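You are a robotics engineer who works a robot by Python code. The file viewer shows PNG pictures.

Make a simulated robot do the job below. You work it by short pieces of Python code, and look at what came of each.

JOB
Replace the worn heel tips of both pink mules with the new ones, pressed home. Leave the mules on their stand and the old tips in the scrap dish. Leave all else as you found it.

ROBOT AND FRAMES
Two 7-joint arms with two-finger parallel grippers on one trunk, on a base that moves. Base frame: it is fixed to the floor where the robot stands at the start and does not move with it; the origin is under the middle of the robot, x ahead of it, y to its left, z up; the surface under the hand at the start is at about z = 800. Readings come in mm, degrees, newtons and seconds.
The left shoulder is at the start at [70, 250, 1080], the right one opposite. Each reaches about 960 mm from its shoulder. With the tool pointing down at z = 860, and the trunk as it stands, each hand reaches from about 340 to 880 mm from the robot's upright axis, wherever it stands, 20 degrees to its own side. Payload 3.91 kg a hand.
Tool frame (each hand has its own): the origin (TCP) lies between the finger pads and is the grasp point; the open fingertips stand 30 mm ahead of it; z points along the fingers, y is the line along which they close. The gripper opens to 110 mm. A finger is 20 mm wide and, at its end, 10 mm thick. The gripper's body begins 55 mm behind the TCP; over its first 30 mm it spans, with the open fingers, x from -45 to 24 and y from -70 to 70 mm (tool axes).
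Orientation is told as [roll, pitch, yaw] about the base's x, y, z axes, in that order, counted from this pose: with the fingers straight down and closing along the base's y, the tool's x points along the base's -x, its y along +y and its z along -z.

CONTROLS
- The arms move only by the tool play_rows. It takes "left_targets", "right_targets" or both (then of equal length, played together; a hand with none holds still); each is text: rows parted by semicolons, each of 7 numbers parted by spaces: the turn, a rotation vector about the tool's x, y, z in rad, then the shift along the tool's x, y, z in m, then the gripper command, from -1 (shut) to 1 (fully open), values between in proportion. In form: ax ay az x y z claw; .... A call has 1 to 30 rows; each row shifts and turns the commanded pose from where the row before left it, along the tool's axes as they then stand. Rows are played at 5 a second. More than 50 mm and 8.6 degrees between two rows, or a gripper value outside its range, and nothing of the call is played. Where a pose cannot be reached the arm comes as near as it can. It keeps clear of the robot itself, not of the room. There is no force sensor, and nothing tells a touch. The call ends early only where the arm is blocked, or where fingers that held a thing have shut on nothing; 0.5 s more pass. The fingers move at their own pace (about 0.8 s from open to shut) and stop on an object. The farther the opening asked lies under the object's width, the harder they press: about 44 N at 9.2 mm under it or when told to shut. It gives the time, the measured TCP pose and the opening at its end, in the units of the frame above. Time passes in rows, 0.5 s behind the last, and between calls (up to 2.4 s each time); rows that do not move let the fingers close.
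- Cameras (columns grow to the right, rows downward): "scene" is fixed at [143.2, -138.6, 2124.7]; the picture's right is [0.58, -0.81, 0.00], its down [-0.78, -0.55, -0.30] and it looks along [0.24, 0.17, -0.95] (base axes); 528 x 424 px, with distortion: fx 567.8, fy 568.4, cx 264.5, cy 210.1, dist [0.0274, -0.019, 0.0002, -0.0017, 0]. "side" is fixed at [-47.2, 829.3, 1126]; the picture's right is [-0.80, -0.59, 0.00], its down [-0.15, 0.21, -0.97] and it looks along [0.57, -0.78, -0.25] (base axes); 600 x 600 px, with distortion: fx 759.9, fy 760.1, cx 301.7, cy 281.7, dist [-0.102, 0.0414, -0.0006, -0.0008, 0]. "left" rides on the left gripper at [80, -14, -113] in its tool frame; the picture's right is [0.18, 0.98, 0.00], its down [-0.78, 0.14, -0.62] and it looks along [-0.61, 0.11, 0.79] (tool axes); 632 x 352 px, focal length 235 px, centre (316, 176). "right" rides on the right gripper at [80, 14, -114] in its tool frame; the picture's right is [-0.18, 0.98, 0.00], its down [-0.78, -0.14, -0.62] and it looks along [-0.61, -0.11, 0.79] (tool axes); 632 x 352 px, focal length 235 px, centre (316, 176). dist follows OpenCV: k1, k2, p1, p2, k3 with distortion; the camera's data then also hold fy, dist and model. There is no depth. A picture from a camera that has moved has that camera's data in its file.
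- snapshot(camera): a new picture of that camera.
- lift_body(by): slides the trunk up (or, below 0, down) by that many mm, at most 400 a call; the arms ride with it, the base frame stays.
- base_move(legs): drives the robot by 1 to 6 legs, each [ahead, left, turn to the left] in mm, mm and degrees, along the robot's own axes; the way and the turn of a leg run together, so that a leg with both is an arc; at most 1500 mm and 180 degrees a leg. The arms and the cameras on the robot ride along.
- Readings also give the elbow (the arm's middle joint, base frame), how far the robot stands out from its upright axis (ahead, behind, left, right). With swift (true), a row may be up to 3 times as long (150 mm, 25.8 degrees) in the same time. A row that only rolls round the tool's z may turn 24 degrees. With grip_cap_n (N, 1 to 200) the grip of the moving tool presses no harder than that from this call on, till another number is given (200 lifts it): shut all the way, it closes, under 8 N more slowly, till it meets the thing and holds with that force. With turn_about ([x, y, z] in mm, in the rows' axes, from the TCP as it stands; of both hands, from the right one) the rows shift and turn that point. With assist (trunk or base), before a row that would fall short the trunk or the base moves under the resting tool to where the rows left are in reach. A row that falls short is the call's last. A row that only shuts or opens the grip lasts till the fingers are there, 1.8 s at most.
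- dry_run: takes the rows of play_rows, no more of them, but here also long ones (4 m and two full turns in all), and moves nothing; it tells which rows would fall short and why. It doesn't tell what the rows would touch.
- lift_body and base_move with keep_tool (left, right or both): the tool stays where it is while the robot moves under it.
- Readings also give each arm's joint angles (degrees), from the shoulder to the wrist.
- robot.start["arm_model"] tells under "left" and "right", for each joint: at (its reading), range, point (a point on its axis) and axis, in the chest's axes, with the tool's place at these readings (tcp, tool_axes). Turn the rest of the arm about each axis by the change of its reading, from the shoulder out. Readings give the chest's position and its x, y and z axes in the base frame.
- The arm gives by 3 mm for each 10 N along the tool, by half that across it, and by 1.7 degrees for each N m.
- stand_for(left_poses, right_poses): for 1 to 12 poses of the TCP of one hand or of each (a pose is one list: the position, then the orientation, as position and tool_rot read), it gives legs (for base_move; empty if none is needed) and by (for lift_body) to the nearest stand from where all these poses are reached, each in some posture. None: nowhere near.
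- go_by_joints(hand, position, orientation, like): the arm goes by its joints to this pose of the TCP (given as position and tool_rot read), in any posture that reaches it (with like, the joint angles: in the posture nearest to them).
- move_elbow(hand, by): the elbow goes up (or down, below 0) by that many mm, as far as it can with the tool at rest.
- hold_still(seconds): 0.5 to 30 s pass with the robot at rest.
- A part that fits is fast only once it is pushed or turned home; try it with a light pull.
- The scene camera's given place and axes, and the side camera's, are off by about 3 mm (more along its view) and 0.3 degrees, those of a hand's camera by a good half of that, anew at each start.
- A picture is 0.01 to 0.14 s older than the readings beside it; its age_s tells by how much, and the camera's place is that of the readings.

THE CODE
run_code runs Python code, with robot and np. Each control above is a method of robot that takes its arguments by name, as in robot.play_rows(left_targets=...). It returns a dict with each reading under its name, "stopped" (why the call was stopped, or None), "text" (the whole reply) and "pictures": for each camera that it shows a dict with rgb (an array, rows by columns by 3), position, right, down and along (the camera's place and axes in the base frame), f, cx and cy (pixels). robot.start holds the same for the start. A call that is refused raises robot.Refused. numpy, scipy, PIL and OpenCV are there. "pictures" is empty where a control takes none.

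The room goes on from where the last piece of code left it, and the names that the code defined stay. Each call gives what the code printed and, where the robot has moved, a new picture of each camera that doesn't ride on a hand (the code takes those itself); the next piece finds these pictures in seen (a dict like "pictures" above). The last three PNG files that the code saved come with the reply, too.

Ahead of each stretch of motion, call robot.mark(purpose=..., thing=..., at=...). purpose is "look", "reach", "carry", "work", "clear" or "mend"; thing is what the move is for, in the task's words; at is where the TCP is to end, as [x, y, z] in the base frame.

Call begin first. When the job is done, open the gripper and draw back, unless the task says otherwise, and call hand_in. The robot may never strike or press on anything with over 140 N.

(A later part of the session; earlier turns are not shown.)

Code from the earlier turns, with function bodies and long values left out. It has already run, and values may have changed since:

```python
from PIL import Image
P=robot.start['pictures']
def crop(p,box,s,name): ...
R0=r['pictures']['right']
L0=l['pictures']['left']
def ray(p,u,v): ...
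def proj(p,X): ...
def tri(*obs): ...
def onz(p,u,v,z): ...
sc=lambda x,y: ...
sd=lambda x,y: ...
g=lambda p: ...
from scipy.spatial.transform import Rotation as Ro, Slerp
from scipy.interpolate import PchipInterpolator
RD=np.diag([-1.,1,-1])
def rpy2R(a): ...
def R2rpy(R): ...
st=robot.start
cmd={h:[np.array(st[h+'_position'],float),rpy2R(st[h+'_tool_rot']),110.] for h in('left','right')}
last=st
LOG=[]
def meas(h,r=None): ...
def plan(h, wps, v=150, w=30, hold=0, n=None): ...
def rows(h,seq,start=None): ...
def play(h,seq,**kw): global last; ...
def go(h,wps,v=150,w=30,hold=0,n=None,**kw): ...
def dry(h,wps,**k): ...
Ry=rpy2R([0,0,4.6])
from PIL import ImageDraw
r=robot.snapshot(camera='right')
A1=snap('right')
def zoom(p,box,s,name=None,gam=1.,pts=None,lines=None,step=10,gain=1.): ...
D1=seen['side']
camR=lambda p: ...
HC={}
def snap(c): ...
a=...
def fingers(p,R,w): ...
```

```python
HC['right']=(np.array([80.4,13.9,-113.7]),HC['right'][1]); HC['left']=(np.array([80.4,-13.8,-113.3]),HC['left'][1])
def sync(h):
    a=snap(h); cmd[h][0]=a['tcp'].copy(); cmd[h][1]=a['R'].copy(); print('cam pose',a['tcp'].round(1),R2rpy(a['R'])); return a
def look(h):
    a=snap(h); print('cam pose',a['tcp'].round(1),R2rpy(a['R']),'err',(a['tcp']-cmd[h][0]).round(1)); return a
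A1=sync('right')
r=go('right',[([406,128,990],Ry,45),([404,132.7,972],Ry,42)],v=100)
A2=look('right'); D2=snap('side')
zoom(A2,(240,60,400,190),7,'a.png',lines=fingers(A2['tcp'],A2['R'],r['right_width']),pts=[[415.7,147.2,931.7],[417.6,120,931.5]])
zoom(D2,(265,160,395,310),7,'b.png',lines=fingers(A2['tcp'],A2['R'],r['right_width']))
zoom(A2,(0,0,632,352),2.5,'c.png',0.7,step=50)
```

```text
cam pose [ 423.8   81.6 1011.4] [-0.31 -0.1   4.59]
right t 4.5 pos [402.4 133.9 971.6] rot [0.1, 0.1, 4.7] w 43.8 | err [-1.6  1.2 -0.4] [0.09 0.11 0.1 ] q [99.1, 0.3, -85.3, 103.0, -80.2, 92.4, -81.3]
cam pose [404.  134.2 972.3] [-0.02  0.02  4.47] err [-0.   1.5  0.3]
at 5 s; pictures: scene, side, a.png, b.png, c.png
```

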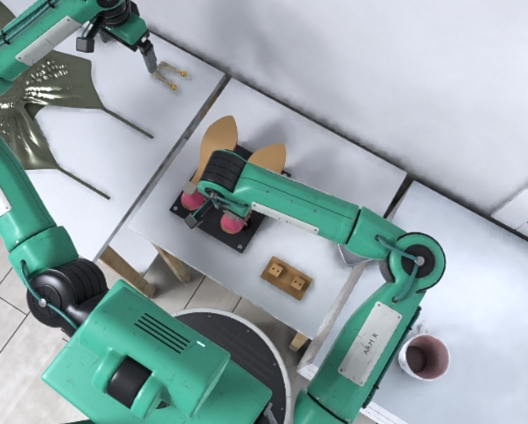

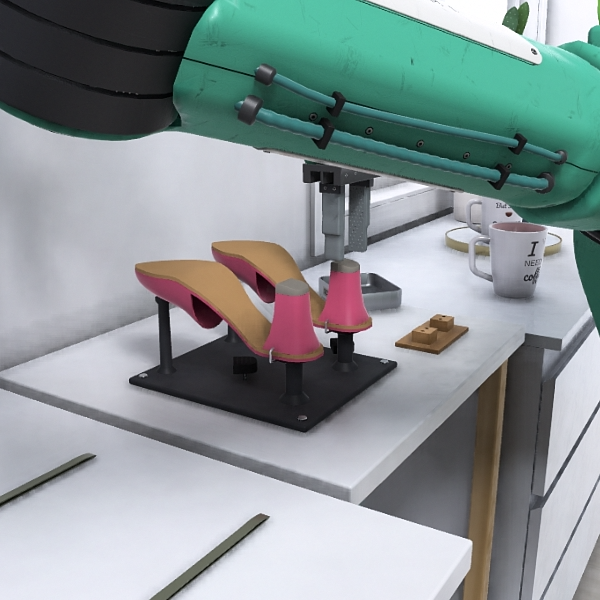

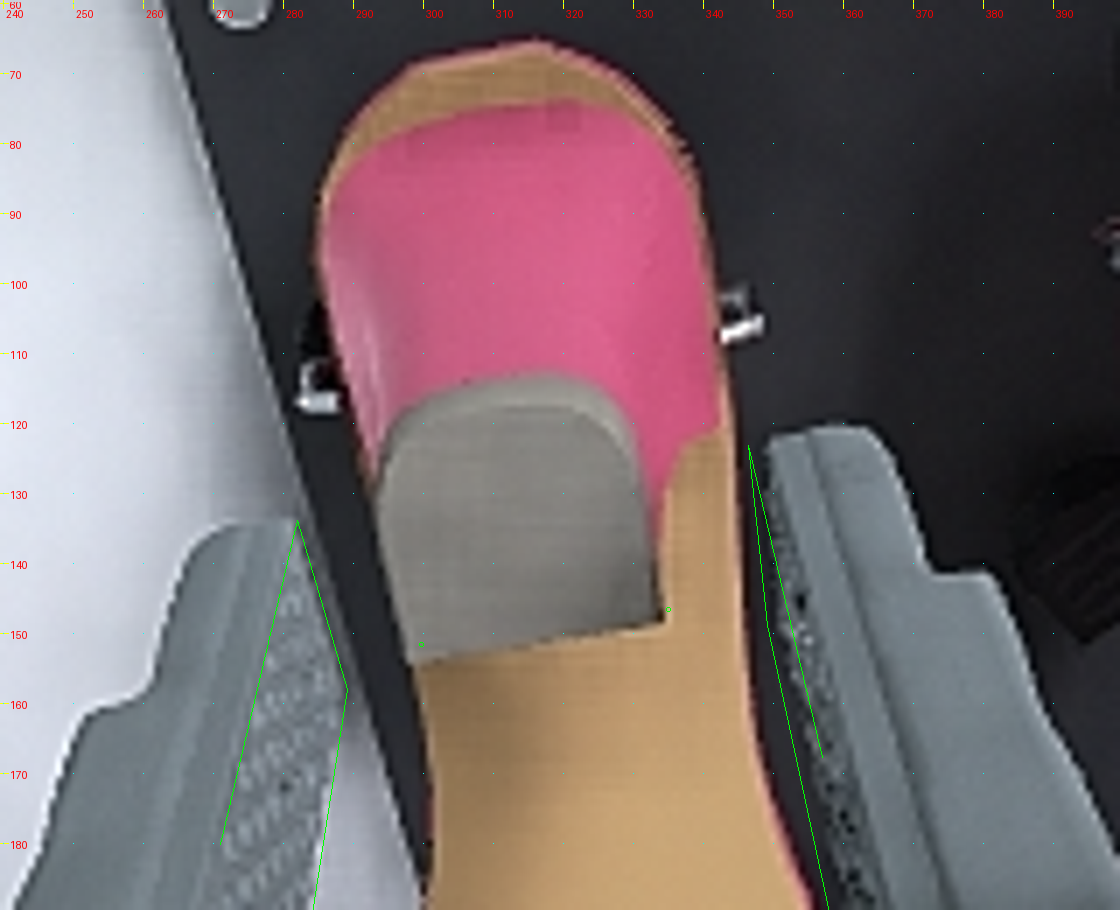

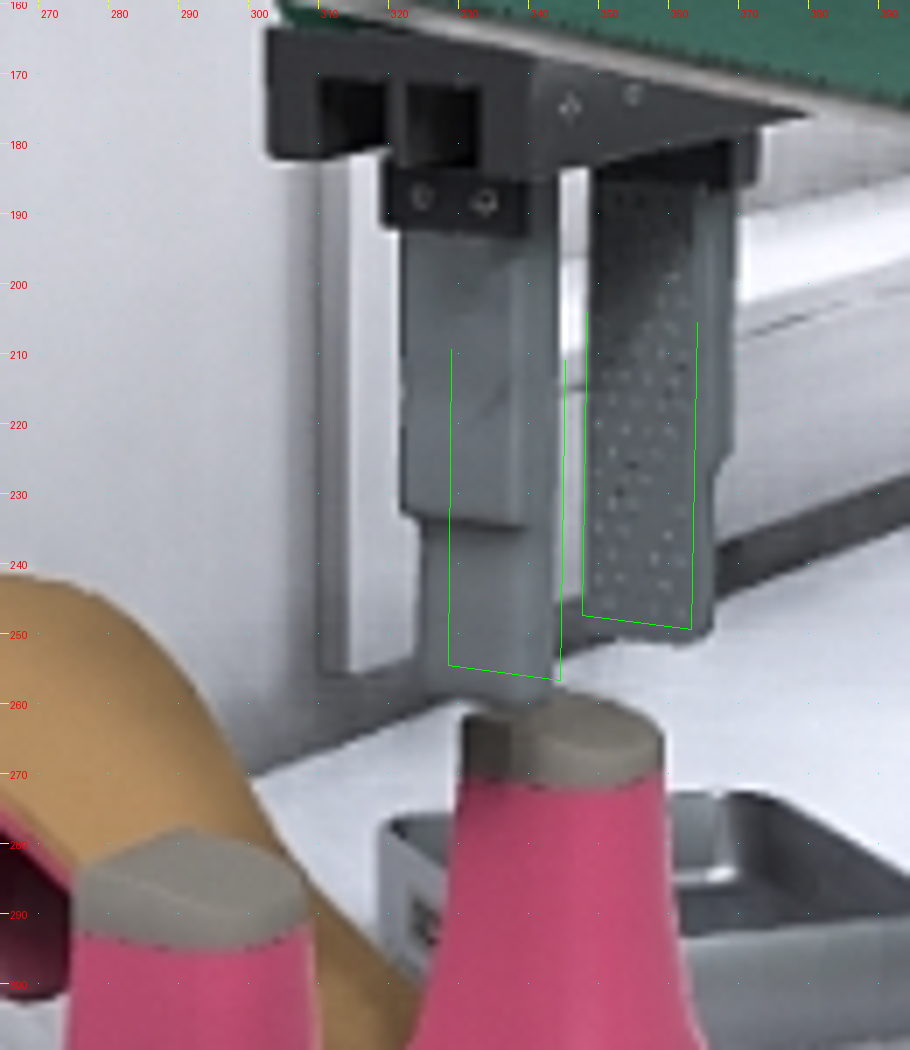

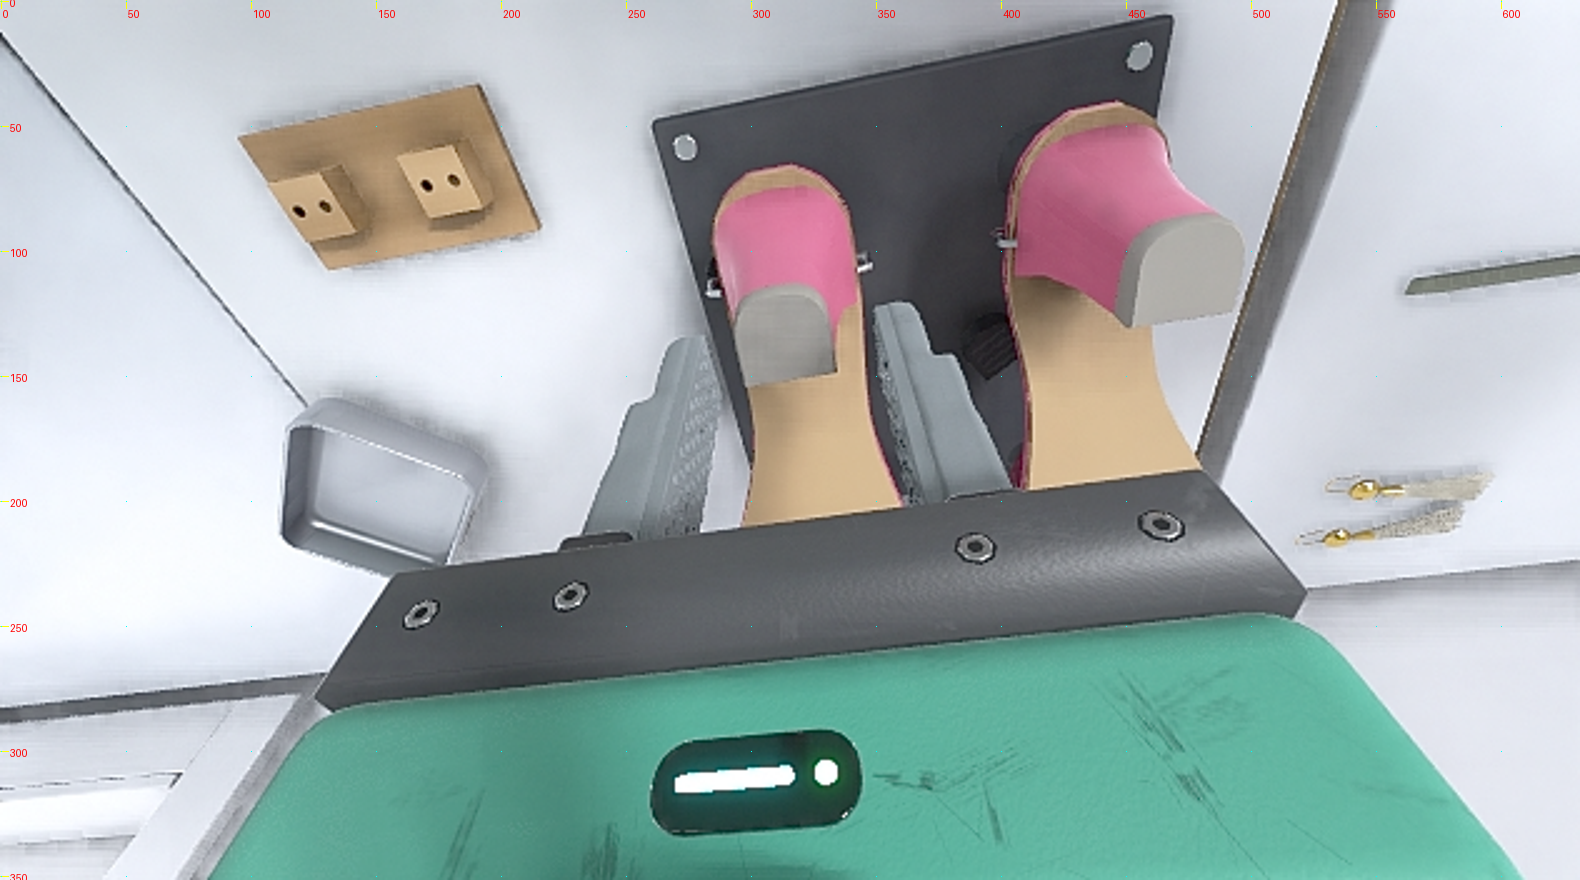

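```python
for uv in[(298,154.3),(334.5,148),(452.5,130.3),(493.5,123.5)]: print(onz(A2,*uv,933))
print('rear',onz(A2,311.5,116.5,931), onz(A2,311.5,113,924.3))
def zat(p,u,v,xy):
    o,d=ray(p,u,v); t=(np.array(xy)-o[:2])@d[:2]/(d[:2]@d[:2]); return (o+t*d).round(1)
print('boundary',zat(D2,330.5,269.8,[415.7,147.2]),zat(D2,274.7,292.3,[406.3,258.4]))
print('dish',[onz(*sc(*c),825) for c in[(735,555),(910,497),(972,645),(785,708)]],onz(*sc(850,602),825))
print(tri((R0,272,33),(A1,232,157)), tri((A1,192,168),(A2,152,193)))
```

```text
[418.9 118.5 933. ]
[416.1 146.7 933. ]
[409.8 231.6 933. ]
[407.3 258.9 933. ]
rear [390.3 132.1 931. ] [390.5 132.  924.3]
boundary [416.  147.4 922.7] [407.  259.  923.1]
dish [array([530.4, -63.1, 825. ]), array([ 621.1, -128.5,  825. ]), array([ 565.4, -206.3,  825. ]), array([ 470.3, -137.5,  825. ])] [ 545.8 -134.1  825. ]
(array([538.3, -69.6, 805.8]), [2.2, 2.2]) (array([ 549.4, -140.3,  808.4]), [3.1, 3.1])
at 5 s; pictures: none, as the robot has not moved
```

```python
def rel(h,d,g=None,R=None,**k): return go(h,[(cmd[h][0]+np.array(d,float),R,g)],**k)
def grip(h,g,n=1,**k): return play(h,[(cmd[h][0].copy(),cmd[h][1].copy(),g)]*n,**k)
cmd['right'][0]=np.array([403.7,134.6,971.5])
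s=plan('right',[([404.5,132.5,955.3],Ry,42)],v=40,hold=1)
r=play('right',s+[(s[-1][0],s[-1][1],0)])
A3=look('right'); D3=snap('side')
zoom(A3,(240,60,400,190),7,'a.png')
zoom(D3,(305,220,395,300),10,'b.png')
```

```text
right t 5.9 pos [403.3 131.9 956.2] rot [0.4, 0.2, 4.6] w 26.9 | err [-1.2 -0.6  0.9] [ 0.38  0.23 -0.  ] q [97.8, 0.8, -86.4, 103.9, -81.7, 91.2, -81.2]
cam pose [404.7 131.2 955.9] [0.31 0.21 4.44] err [ 0.2 -1.3  0.6]
at 6 s; pictures: scene, side, a.png, b.png
```

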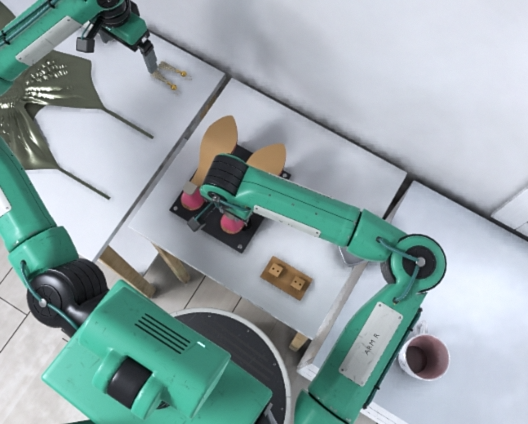

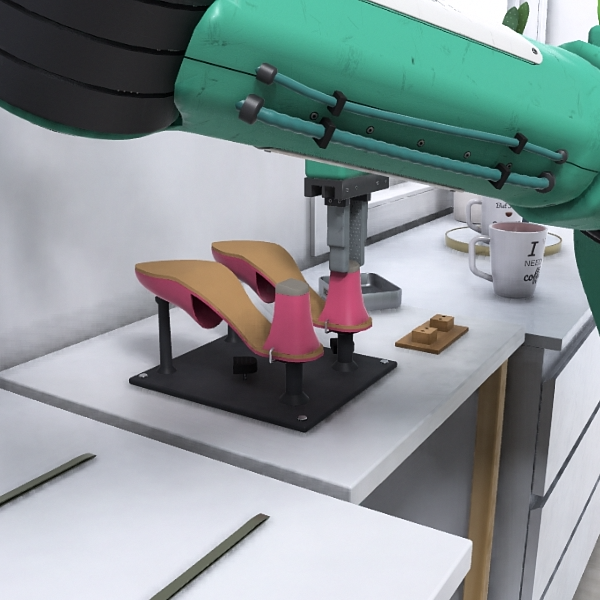

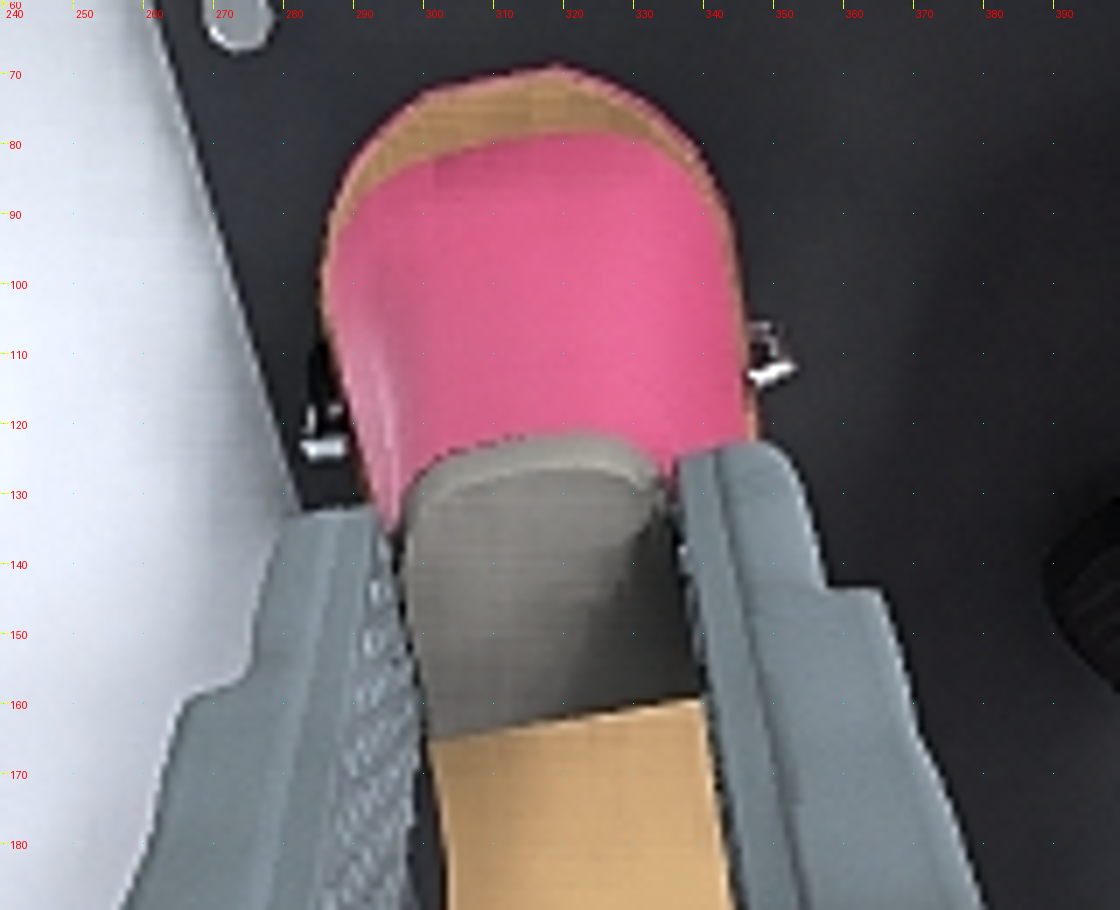

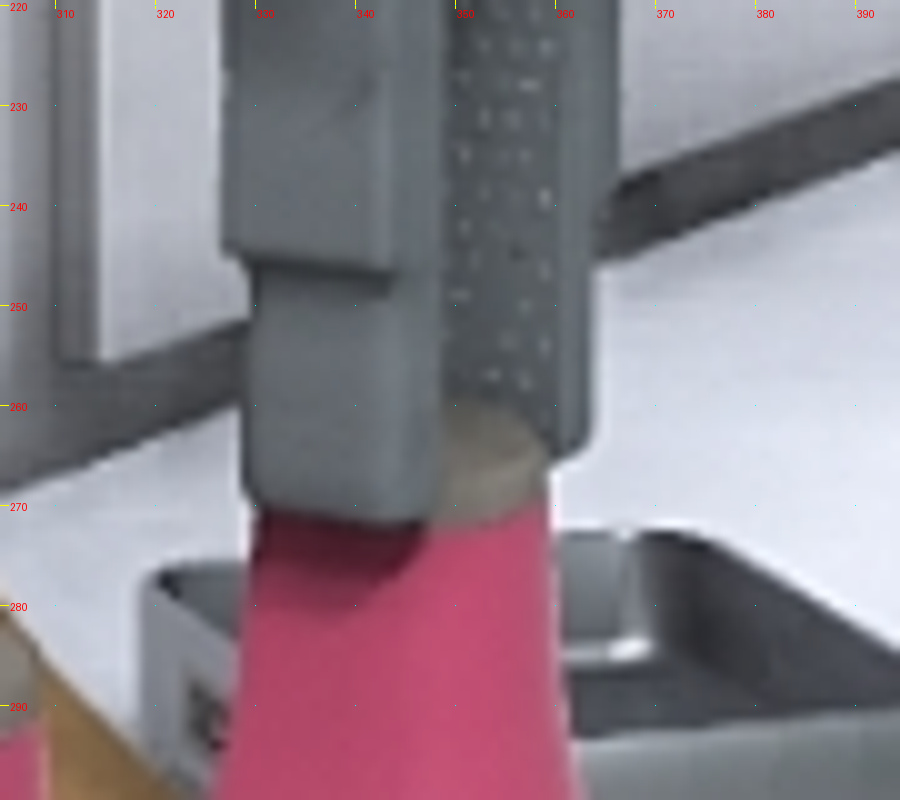

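```python
robot.mark(purpose='work',thing='worn heel tip of the right mule',at=[404,132,990])
r=rel('right',[0,0,35],v=25)
A4=look('right'); D4=snap('side')
zoom(A4,(240,60,400,190),7,'a.png')
zoom(D4,(305,200,395,300),10,'b.png')
```

```text
right t 8.0 pos [404.  133.1 991.3] rot [0.7, 0.2, 4.6] w 26.9 | err [-0.5  0.6  1. ] [ 0.68  0.26 -0.  ] q [100.2, 0.9, -83.4, 102.8, -78.7, 93.4, -81.8]
cam pose [406.9 131.8 991.1] [0.63 0.14 4.5 ] err [ 2.4 -0.7  0.8]
at 8 s; pictures: scene, side, a.png, b.png
```

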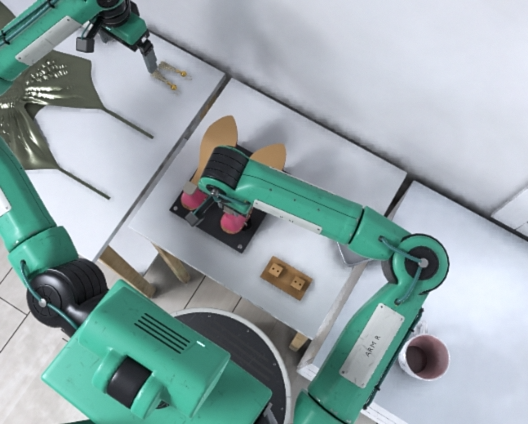

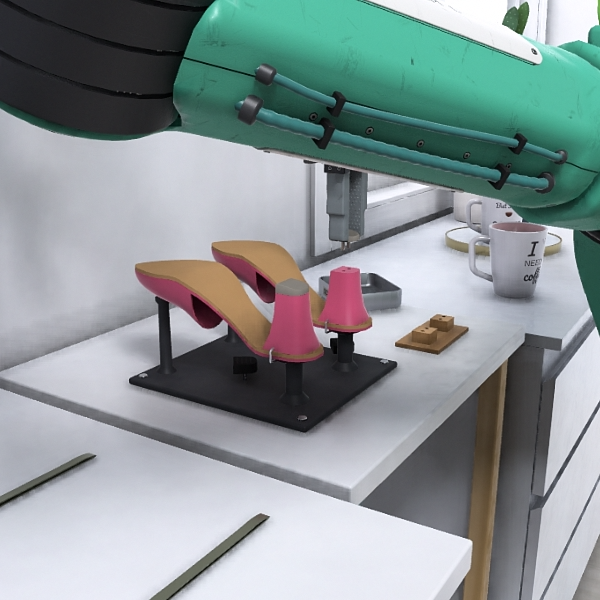

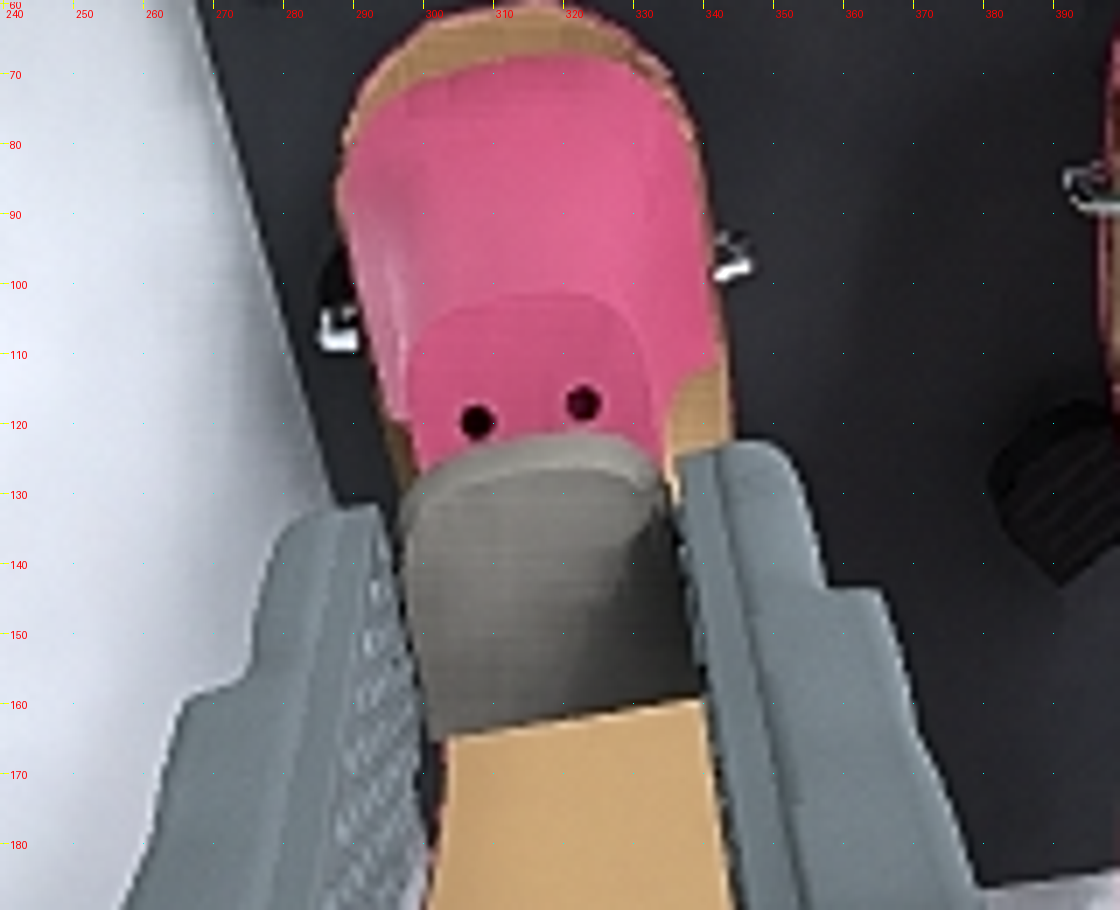

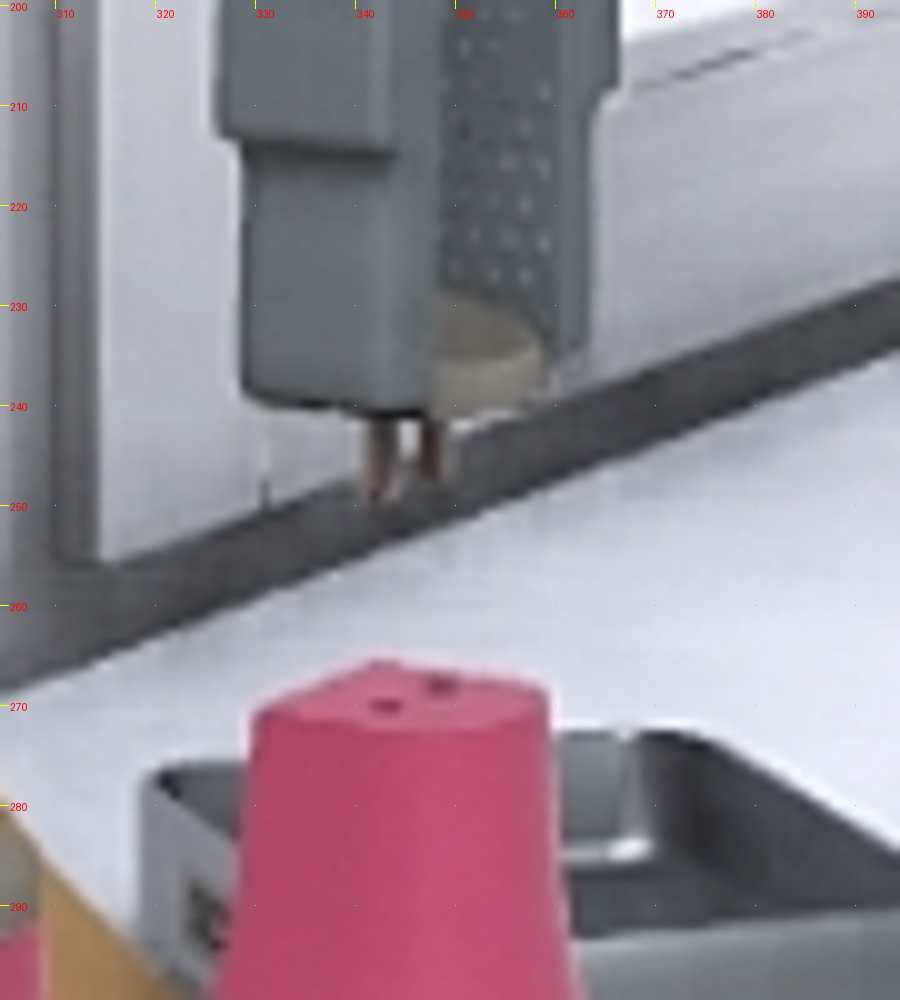

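```python
def sync(h):
    a=snap(h); p,R=meas(h)
    a['tcp_m']=(a['tcp']+p)/2; a['R_m']=Ro.from_matrix(np.array([a['R'],R])).mean().as_matrix(); a['w']=last[h+'_width']
    print('pose',a['tcp_m'].round(1),R2rpy(a['R_m']),'err',(a['tcp_m']-cmd[h][0]).round(1))
    cmd[h][0]=a['tcp_m'].copy(); cmd[h][1]=a['R_m'].copy(); return a
A4=sync('right')
robot.mark(purpose='carry',thing='old tip to the scrap dish',at=[562,-139,850])
r=go('right',[([428,70,985],Ry,None),([468,-20,925],Ry,None)],v=170)
A5=sync('right')
zoom(A5,(0,0,632,352),2.5,'a.png',0.7,step=50)
zoom(A5,(420,0,540,90),10,'b.png',0.5)
```

```text
pose [405.4 132.4 991.2] [0.66 0.17 4.55] err [ 0.9 -0.1  0.9]
right t 9.8 pos [468.9 -21.6 925.9] rot [-0.1, -0.4, 4.7] w 26.9 | err [ 0.9 -1.6  0.9] [-0.07 -0.41  0.1 ] q [94.1, 23.6, -88.3, 113.5, -85.8, 91.6, -94.6]
pose [468.9 -21.4 925.8] [-0.18 -0.34  4.64] err [ 0.9 -1.4  0.8]
at 10 s; pictures: scene, side, a.png, b.png
```

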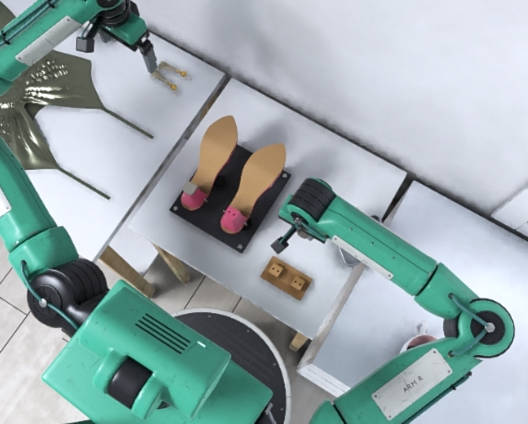

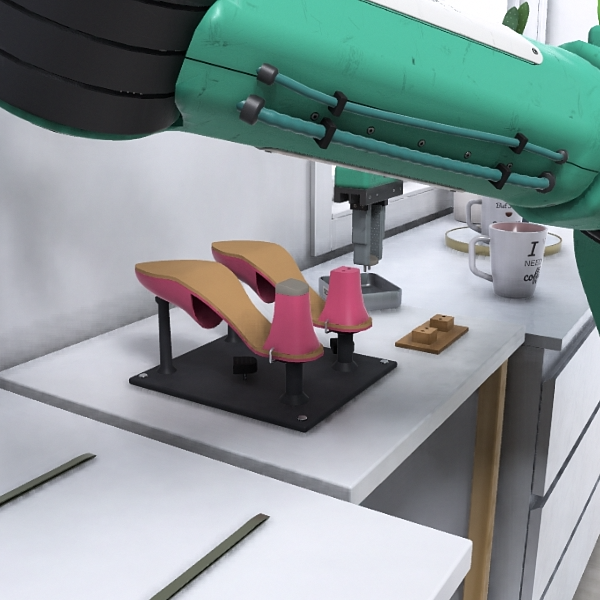

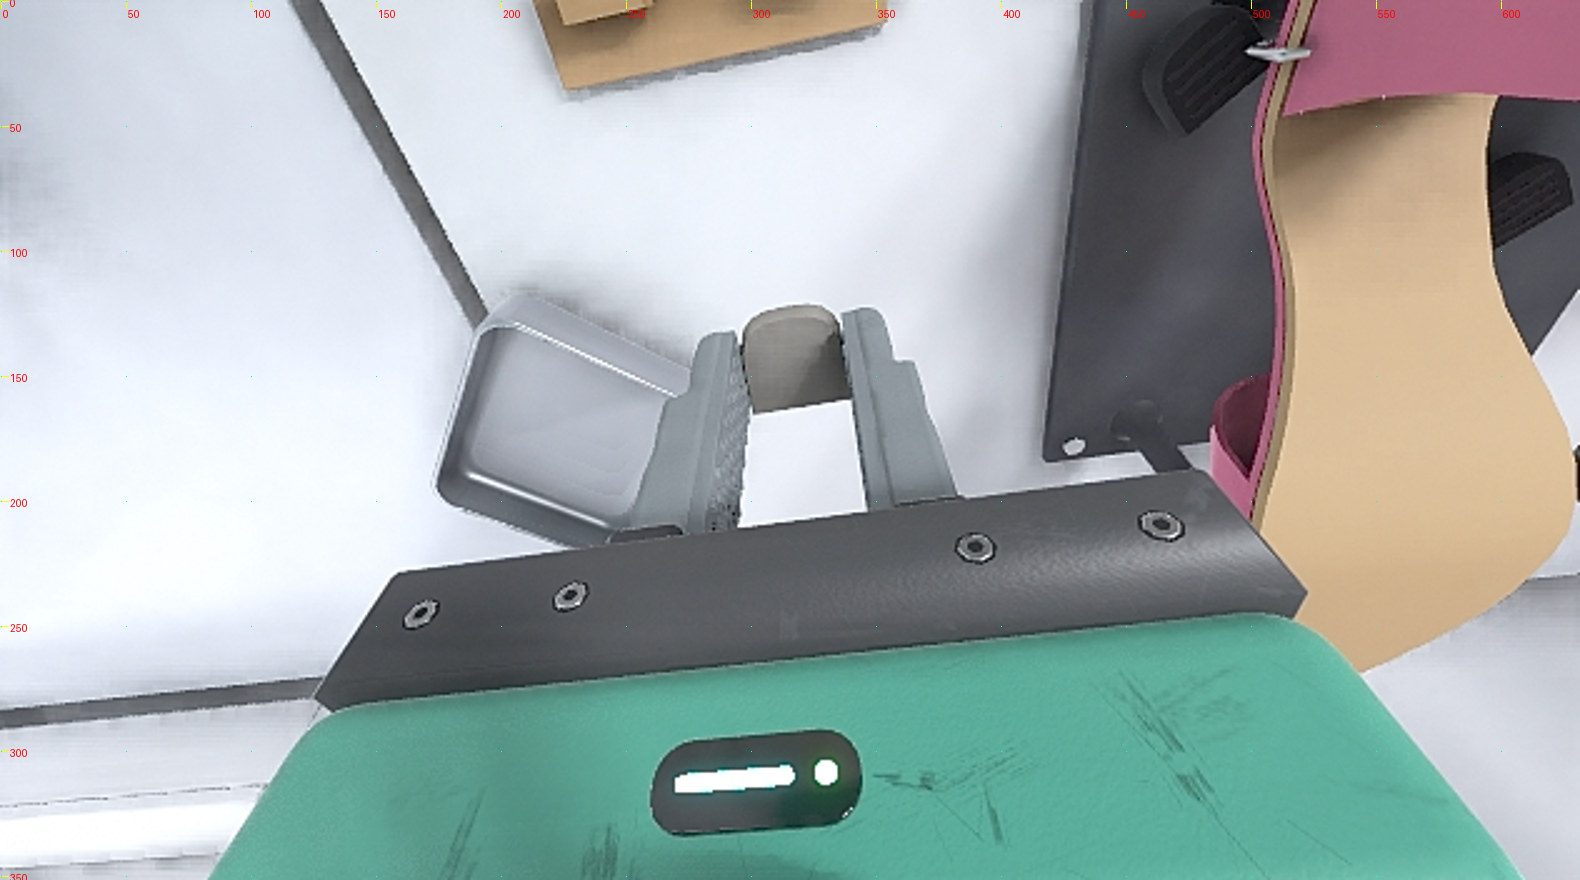

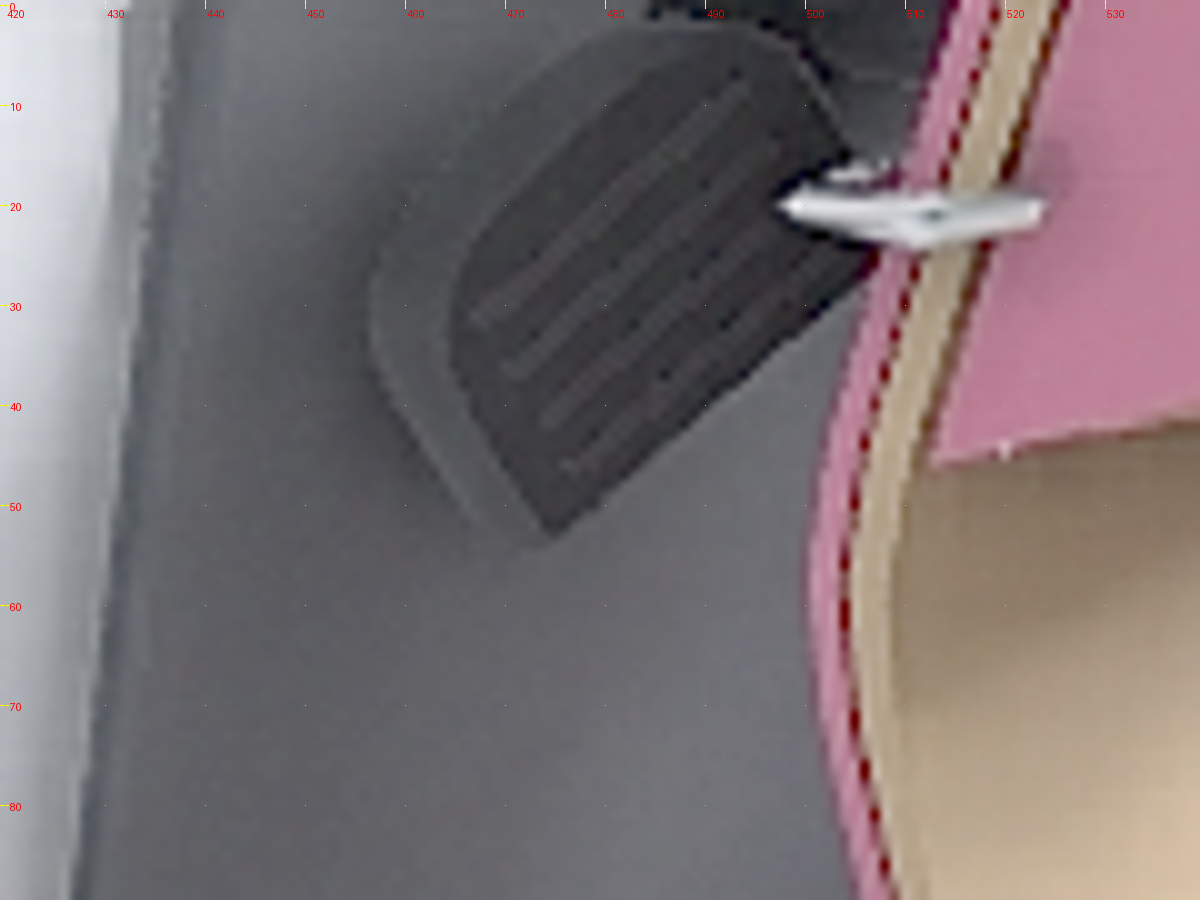

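```python
for uv in[(475,53.5),(506,27.5),(465,36),(504,14),(467,32),(494,8)]: print(uv,onz(A5,*uv,828))
print(tri((A5,475,53.5),(D1,220+772/7-.5,300+270/7-.5)))
print('dish',[onz(A5,*uv,825) for uv in[(193,129),(174,195),(270,158)]])
s=plan('right',[([545,-118,885],Ry,None),([562,-139,866],Ry,None),([562,-139,849],Ry,None)],v=130,hold=1)
r=play('right',s)
A6=sync('right'); D6=snap('side')
zoom(A6,(0,0,632,352),2.5,'a.png',0.9,step=50)
zoom(D6,(305,230,415,320),10,'b.png')
```

```text
(475, 53.5) [439.4 110.5 828. ]
(506, 27.5) [423.1 128.2 828. ]
(465, 36) [425.9  98.8 828. ]
(504, 14) [414.1 123.4 828. ]
(467, 32) [423.3  99.6 828. ]
(494, 8) [409.7 114.7 828. ]
(array([440. , 111.3, 827.1]), [0.5, 0.5])
dish [array([ 483.5, -146.8,  825. ]), array([ 567.9, -207.9,  825. ]), array([525.2, -77.6, 825. ])]
right t 11.9 pos [ 559.5 -137.9  848.4] rot [-0.1, 0.0, 4.7] w 26.9 | err [-2.5  1.1 -0.6] [-0.1  -0.01  0.1 ] q [87.0, 36.9, -92.0, 105.2, -93.6, 87.0, -116.3]
pose [ 560.2 -137.9  848.3] [-0.2  -0.04  4.67] err [-1.8  1.1 -0.7]
at 12 s; pictures: scene, side, a.png, b.png
```

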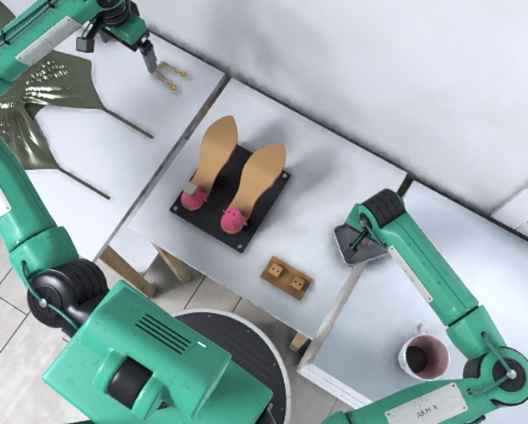

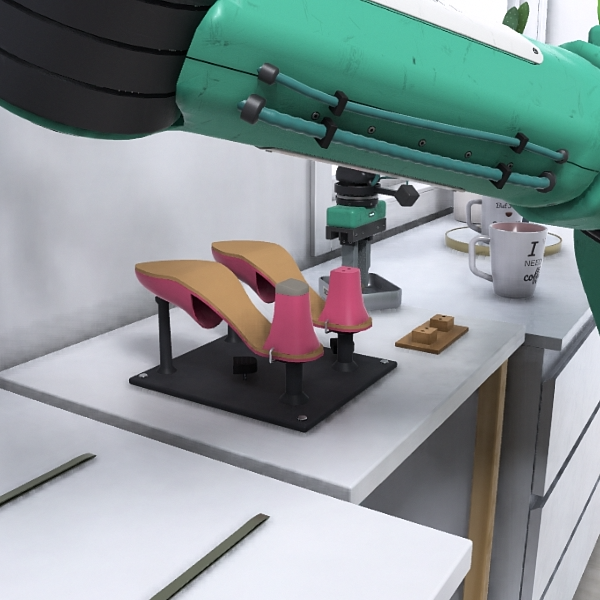

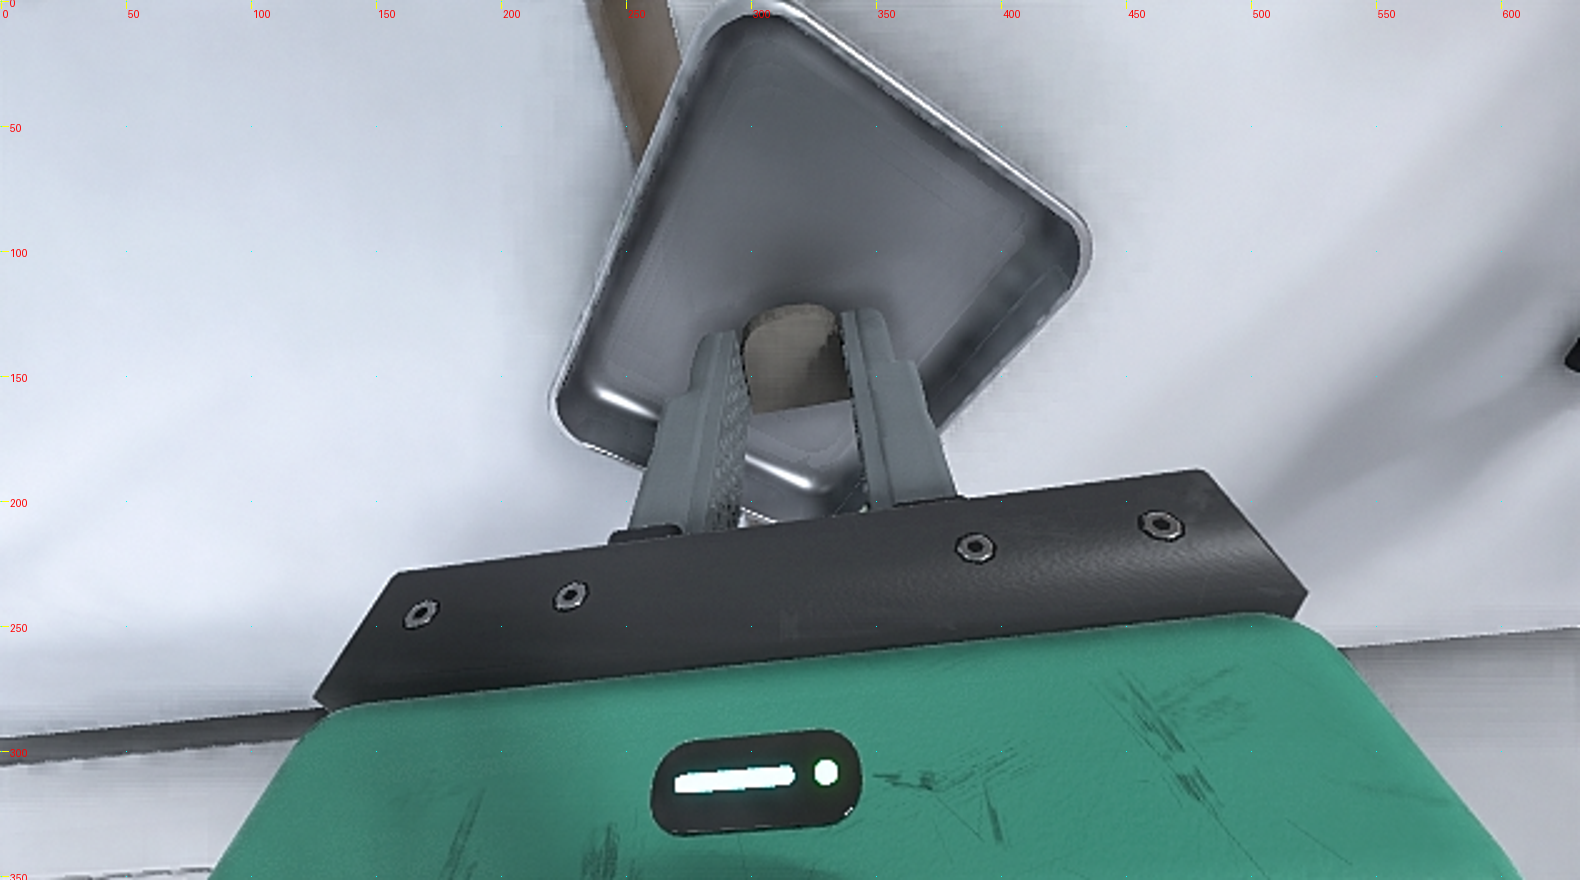

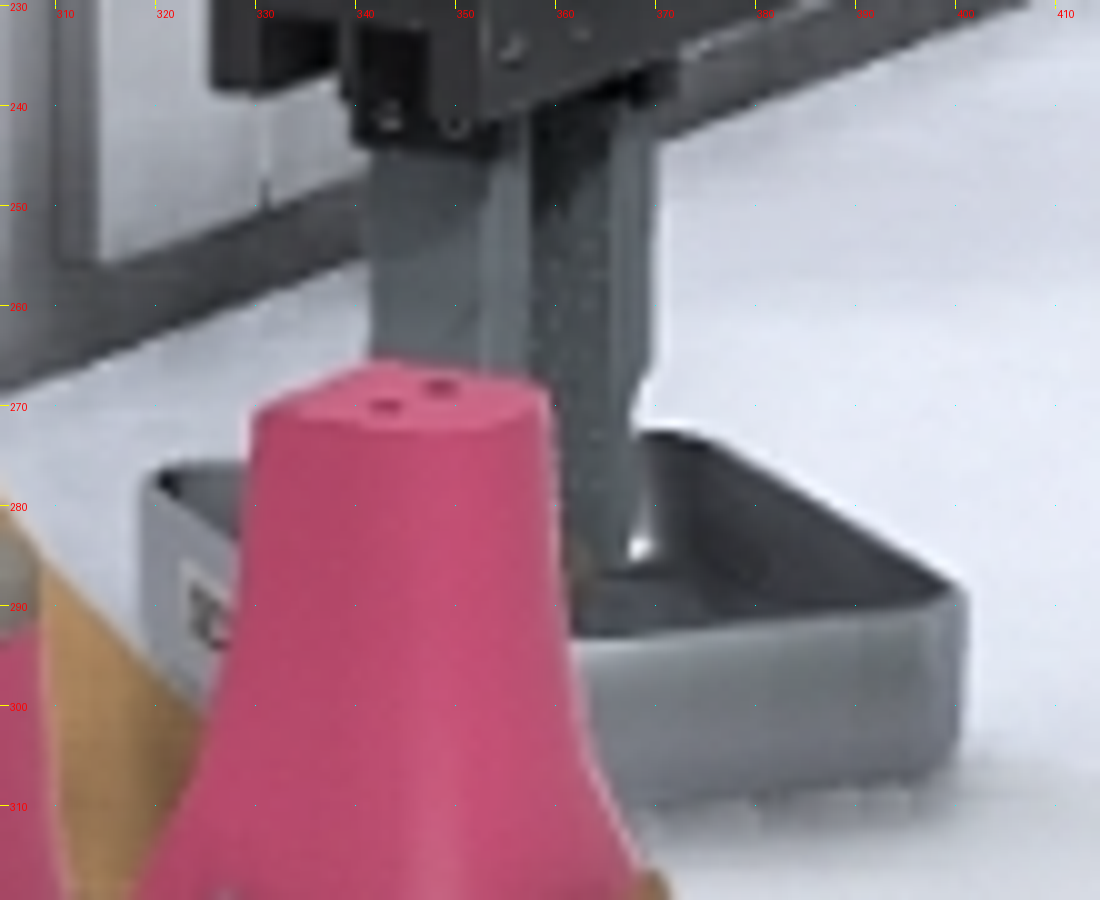

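```python
robot.mark(purpose='clear',thing='old tip in the scrap dish',at=[560,-138,848])
grip('right',42)
robot.mark(purpose='reach',thing='worn heel tip of the left mule',at=[395,244,956])
r=go('right',[([557,-134,885],Ry,None),([470,40,985],Ry,None),([405,205,992],Ry,None),([395.2,243.5,972],Ry,None)],v=200)
A7=sync('right'); D7=snap('side')
zoom(A7,(0,0,632,352),2.5,'a.png',0.7,step=50)
zoom(A7,(240,60,400,190),7,'b.png')
zoom(D7,(255,220,375,310),9,'c.png')
```

```text
right t 12.5 pos [ 559.6 -137.7  848.5] rot [-0.1, 0.1, 4.7] w 41.6 | err [-0.6  0.2  0.2] [0.09 0.15 0.03] q [87.0, 36.8, -92.0, 105.1, -93.5, 87.1, -116.3]
right t 15.8 pos [394.2 243.8 972.8] rot [0.1, 0.5, 4.7] w 41.6 | err [-1.   0.3  0.8] [0.06 0.51 0.1 ] q [100.2, -15.2, -85.9, 85.3, -80.0, 92.0, -83.7]
pose [395.5 243.7 973. ] [-0.03  0.48  4.67] err [0.3 0.2 1. ]
at 16 s; pictures: scene, side, a.png, b.png, c.png
```

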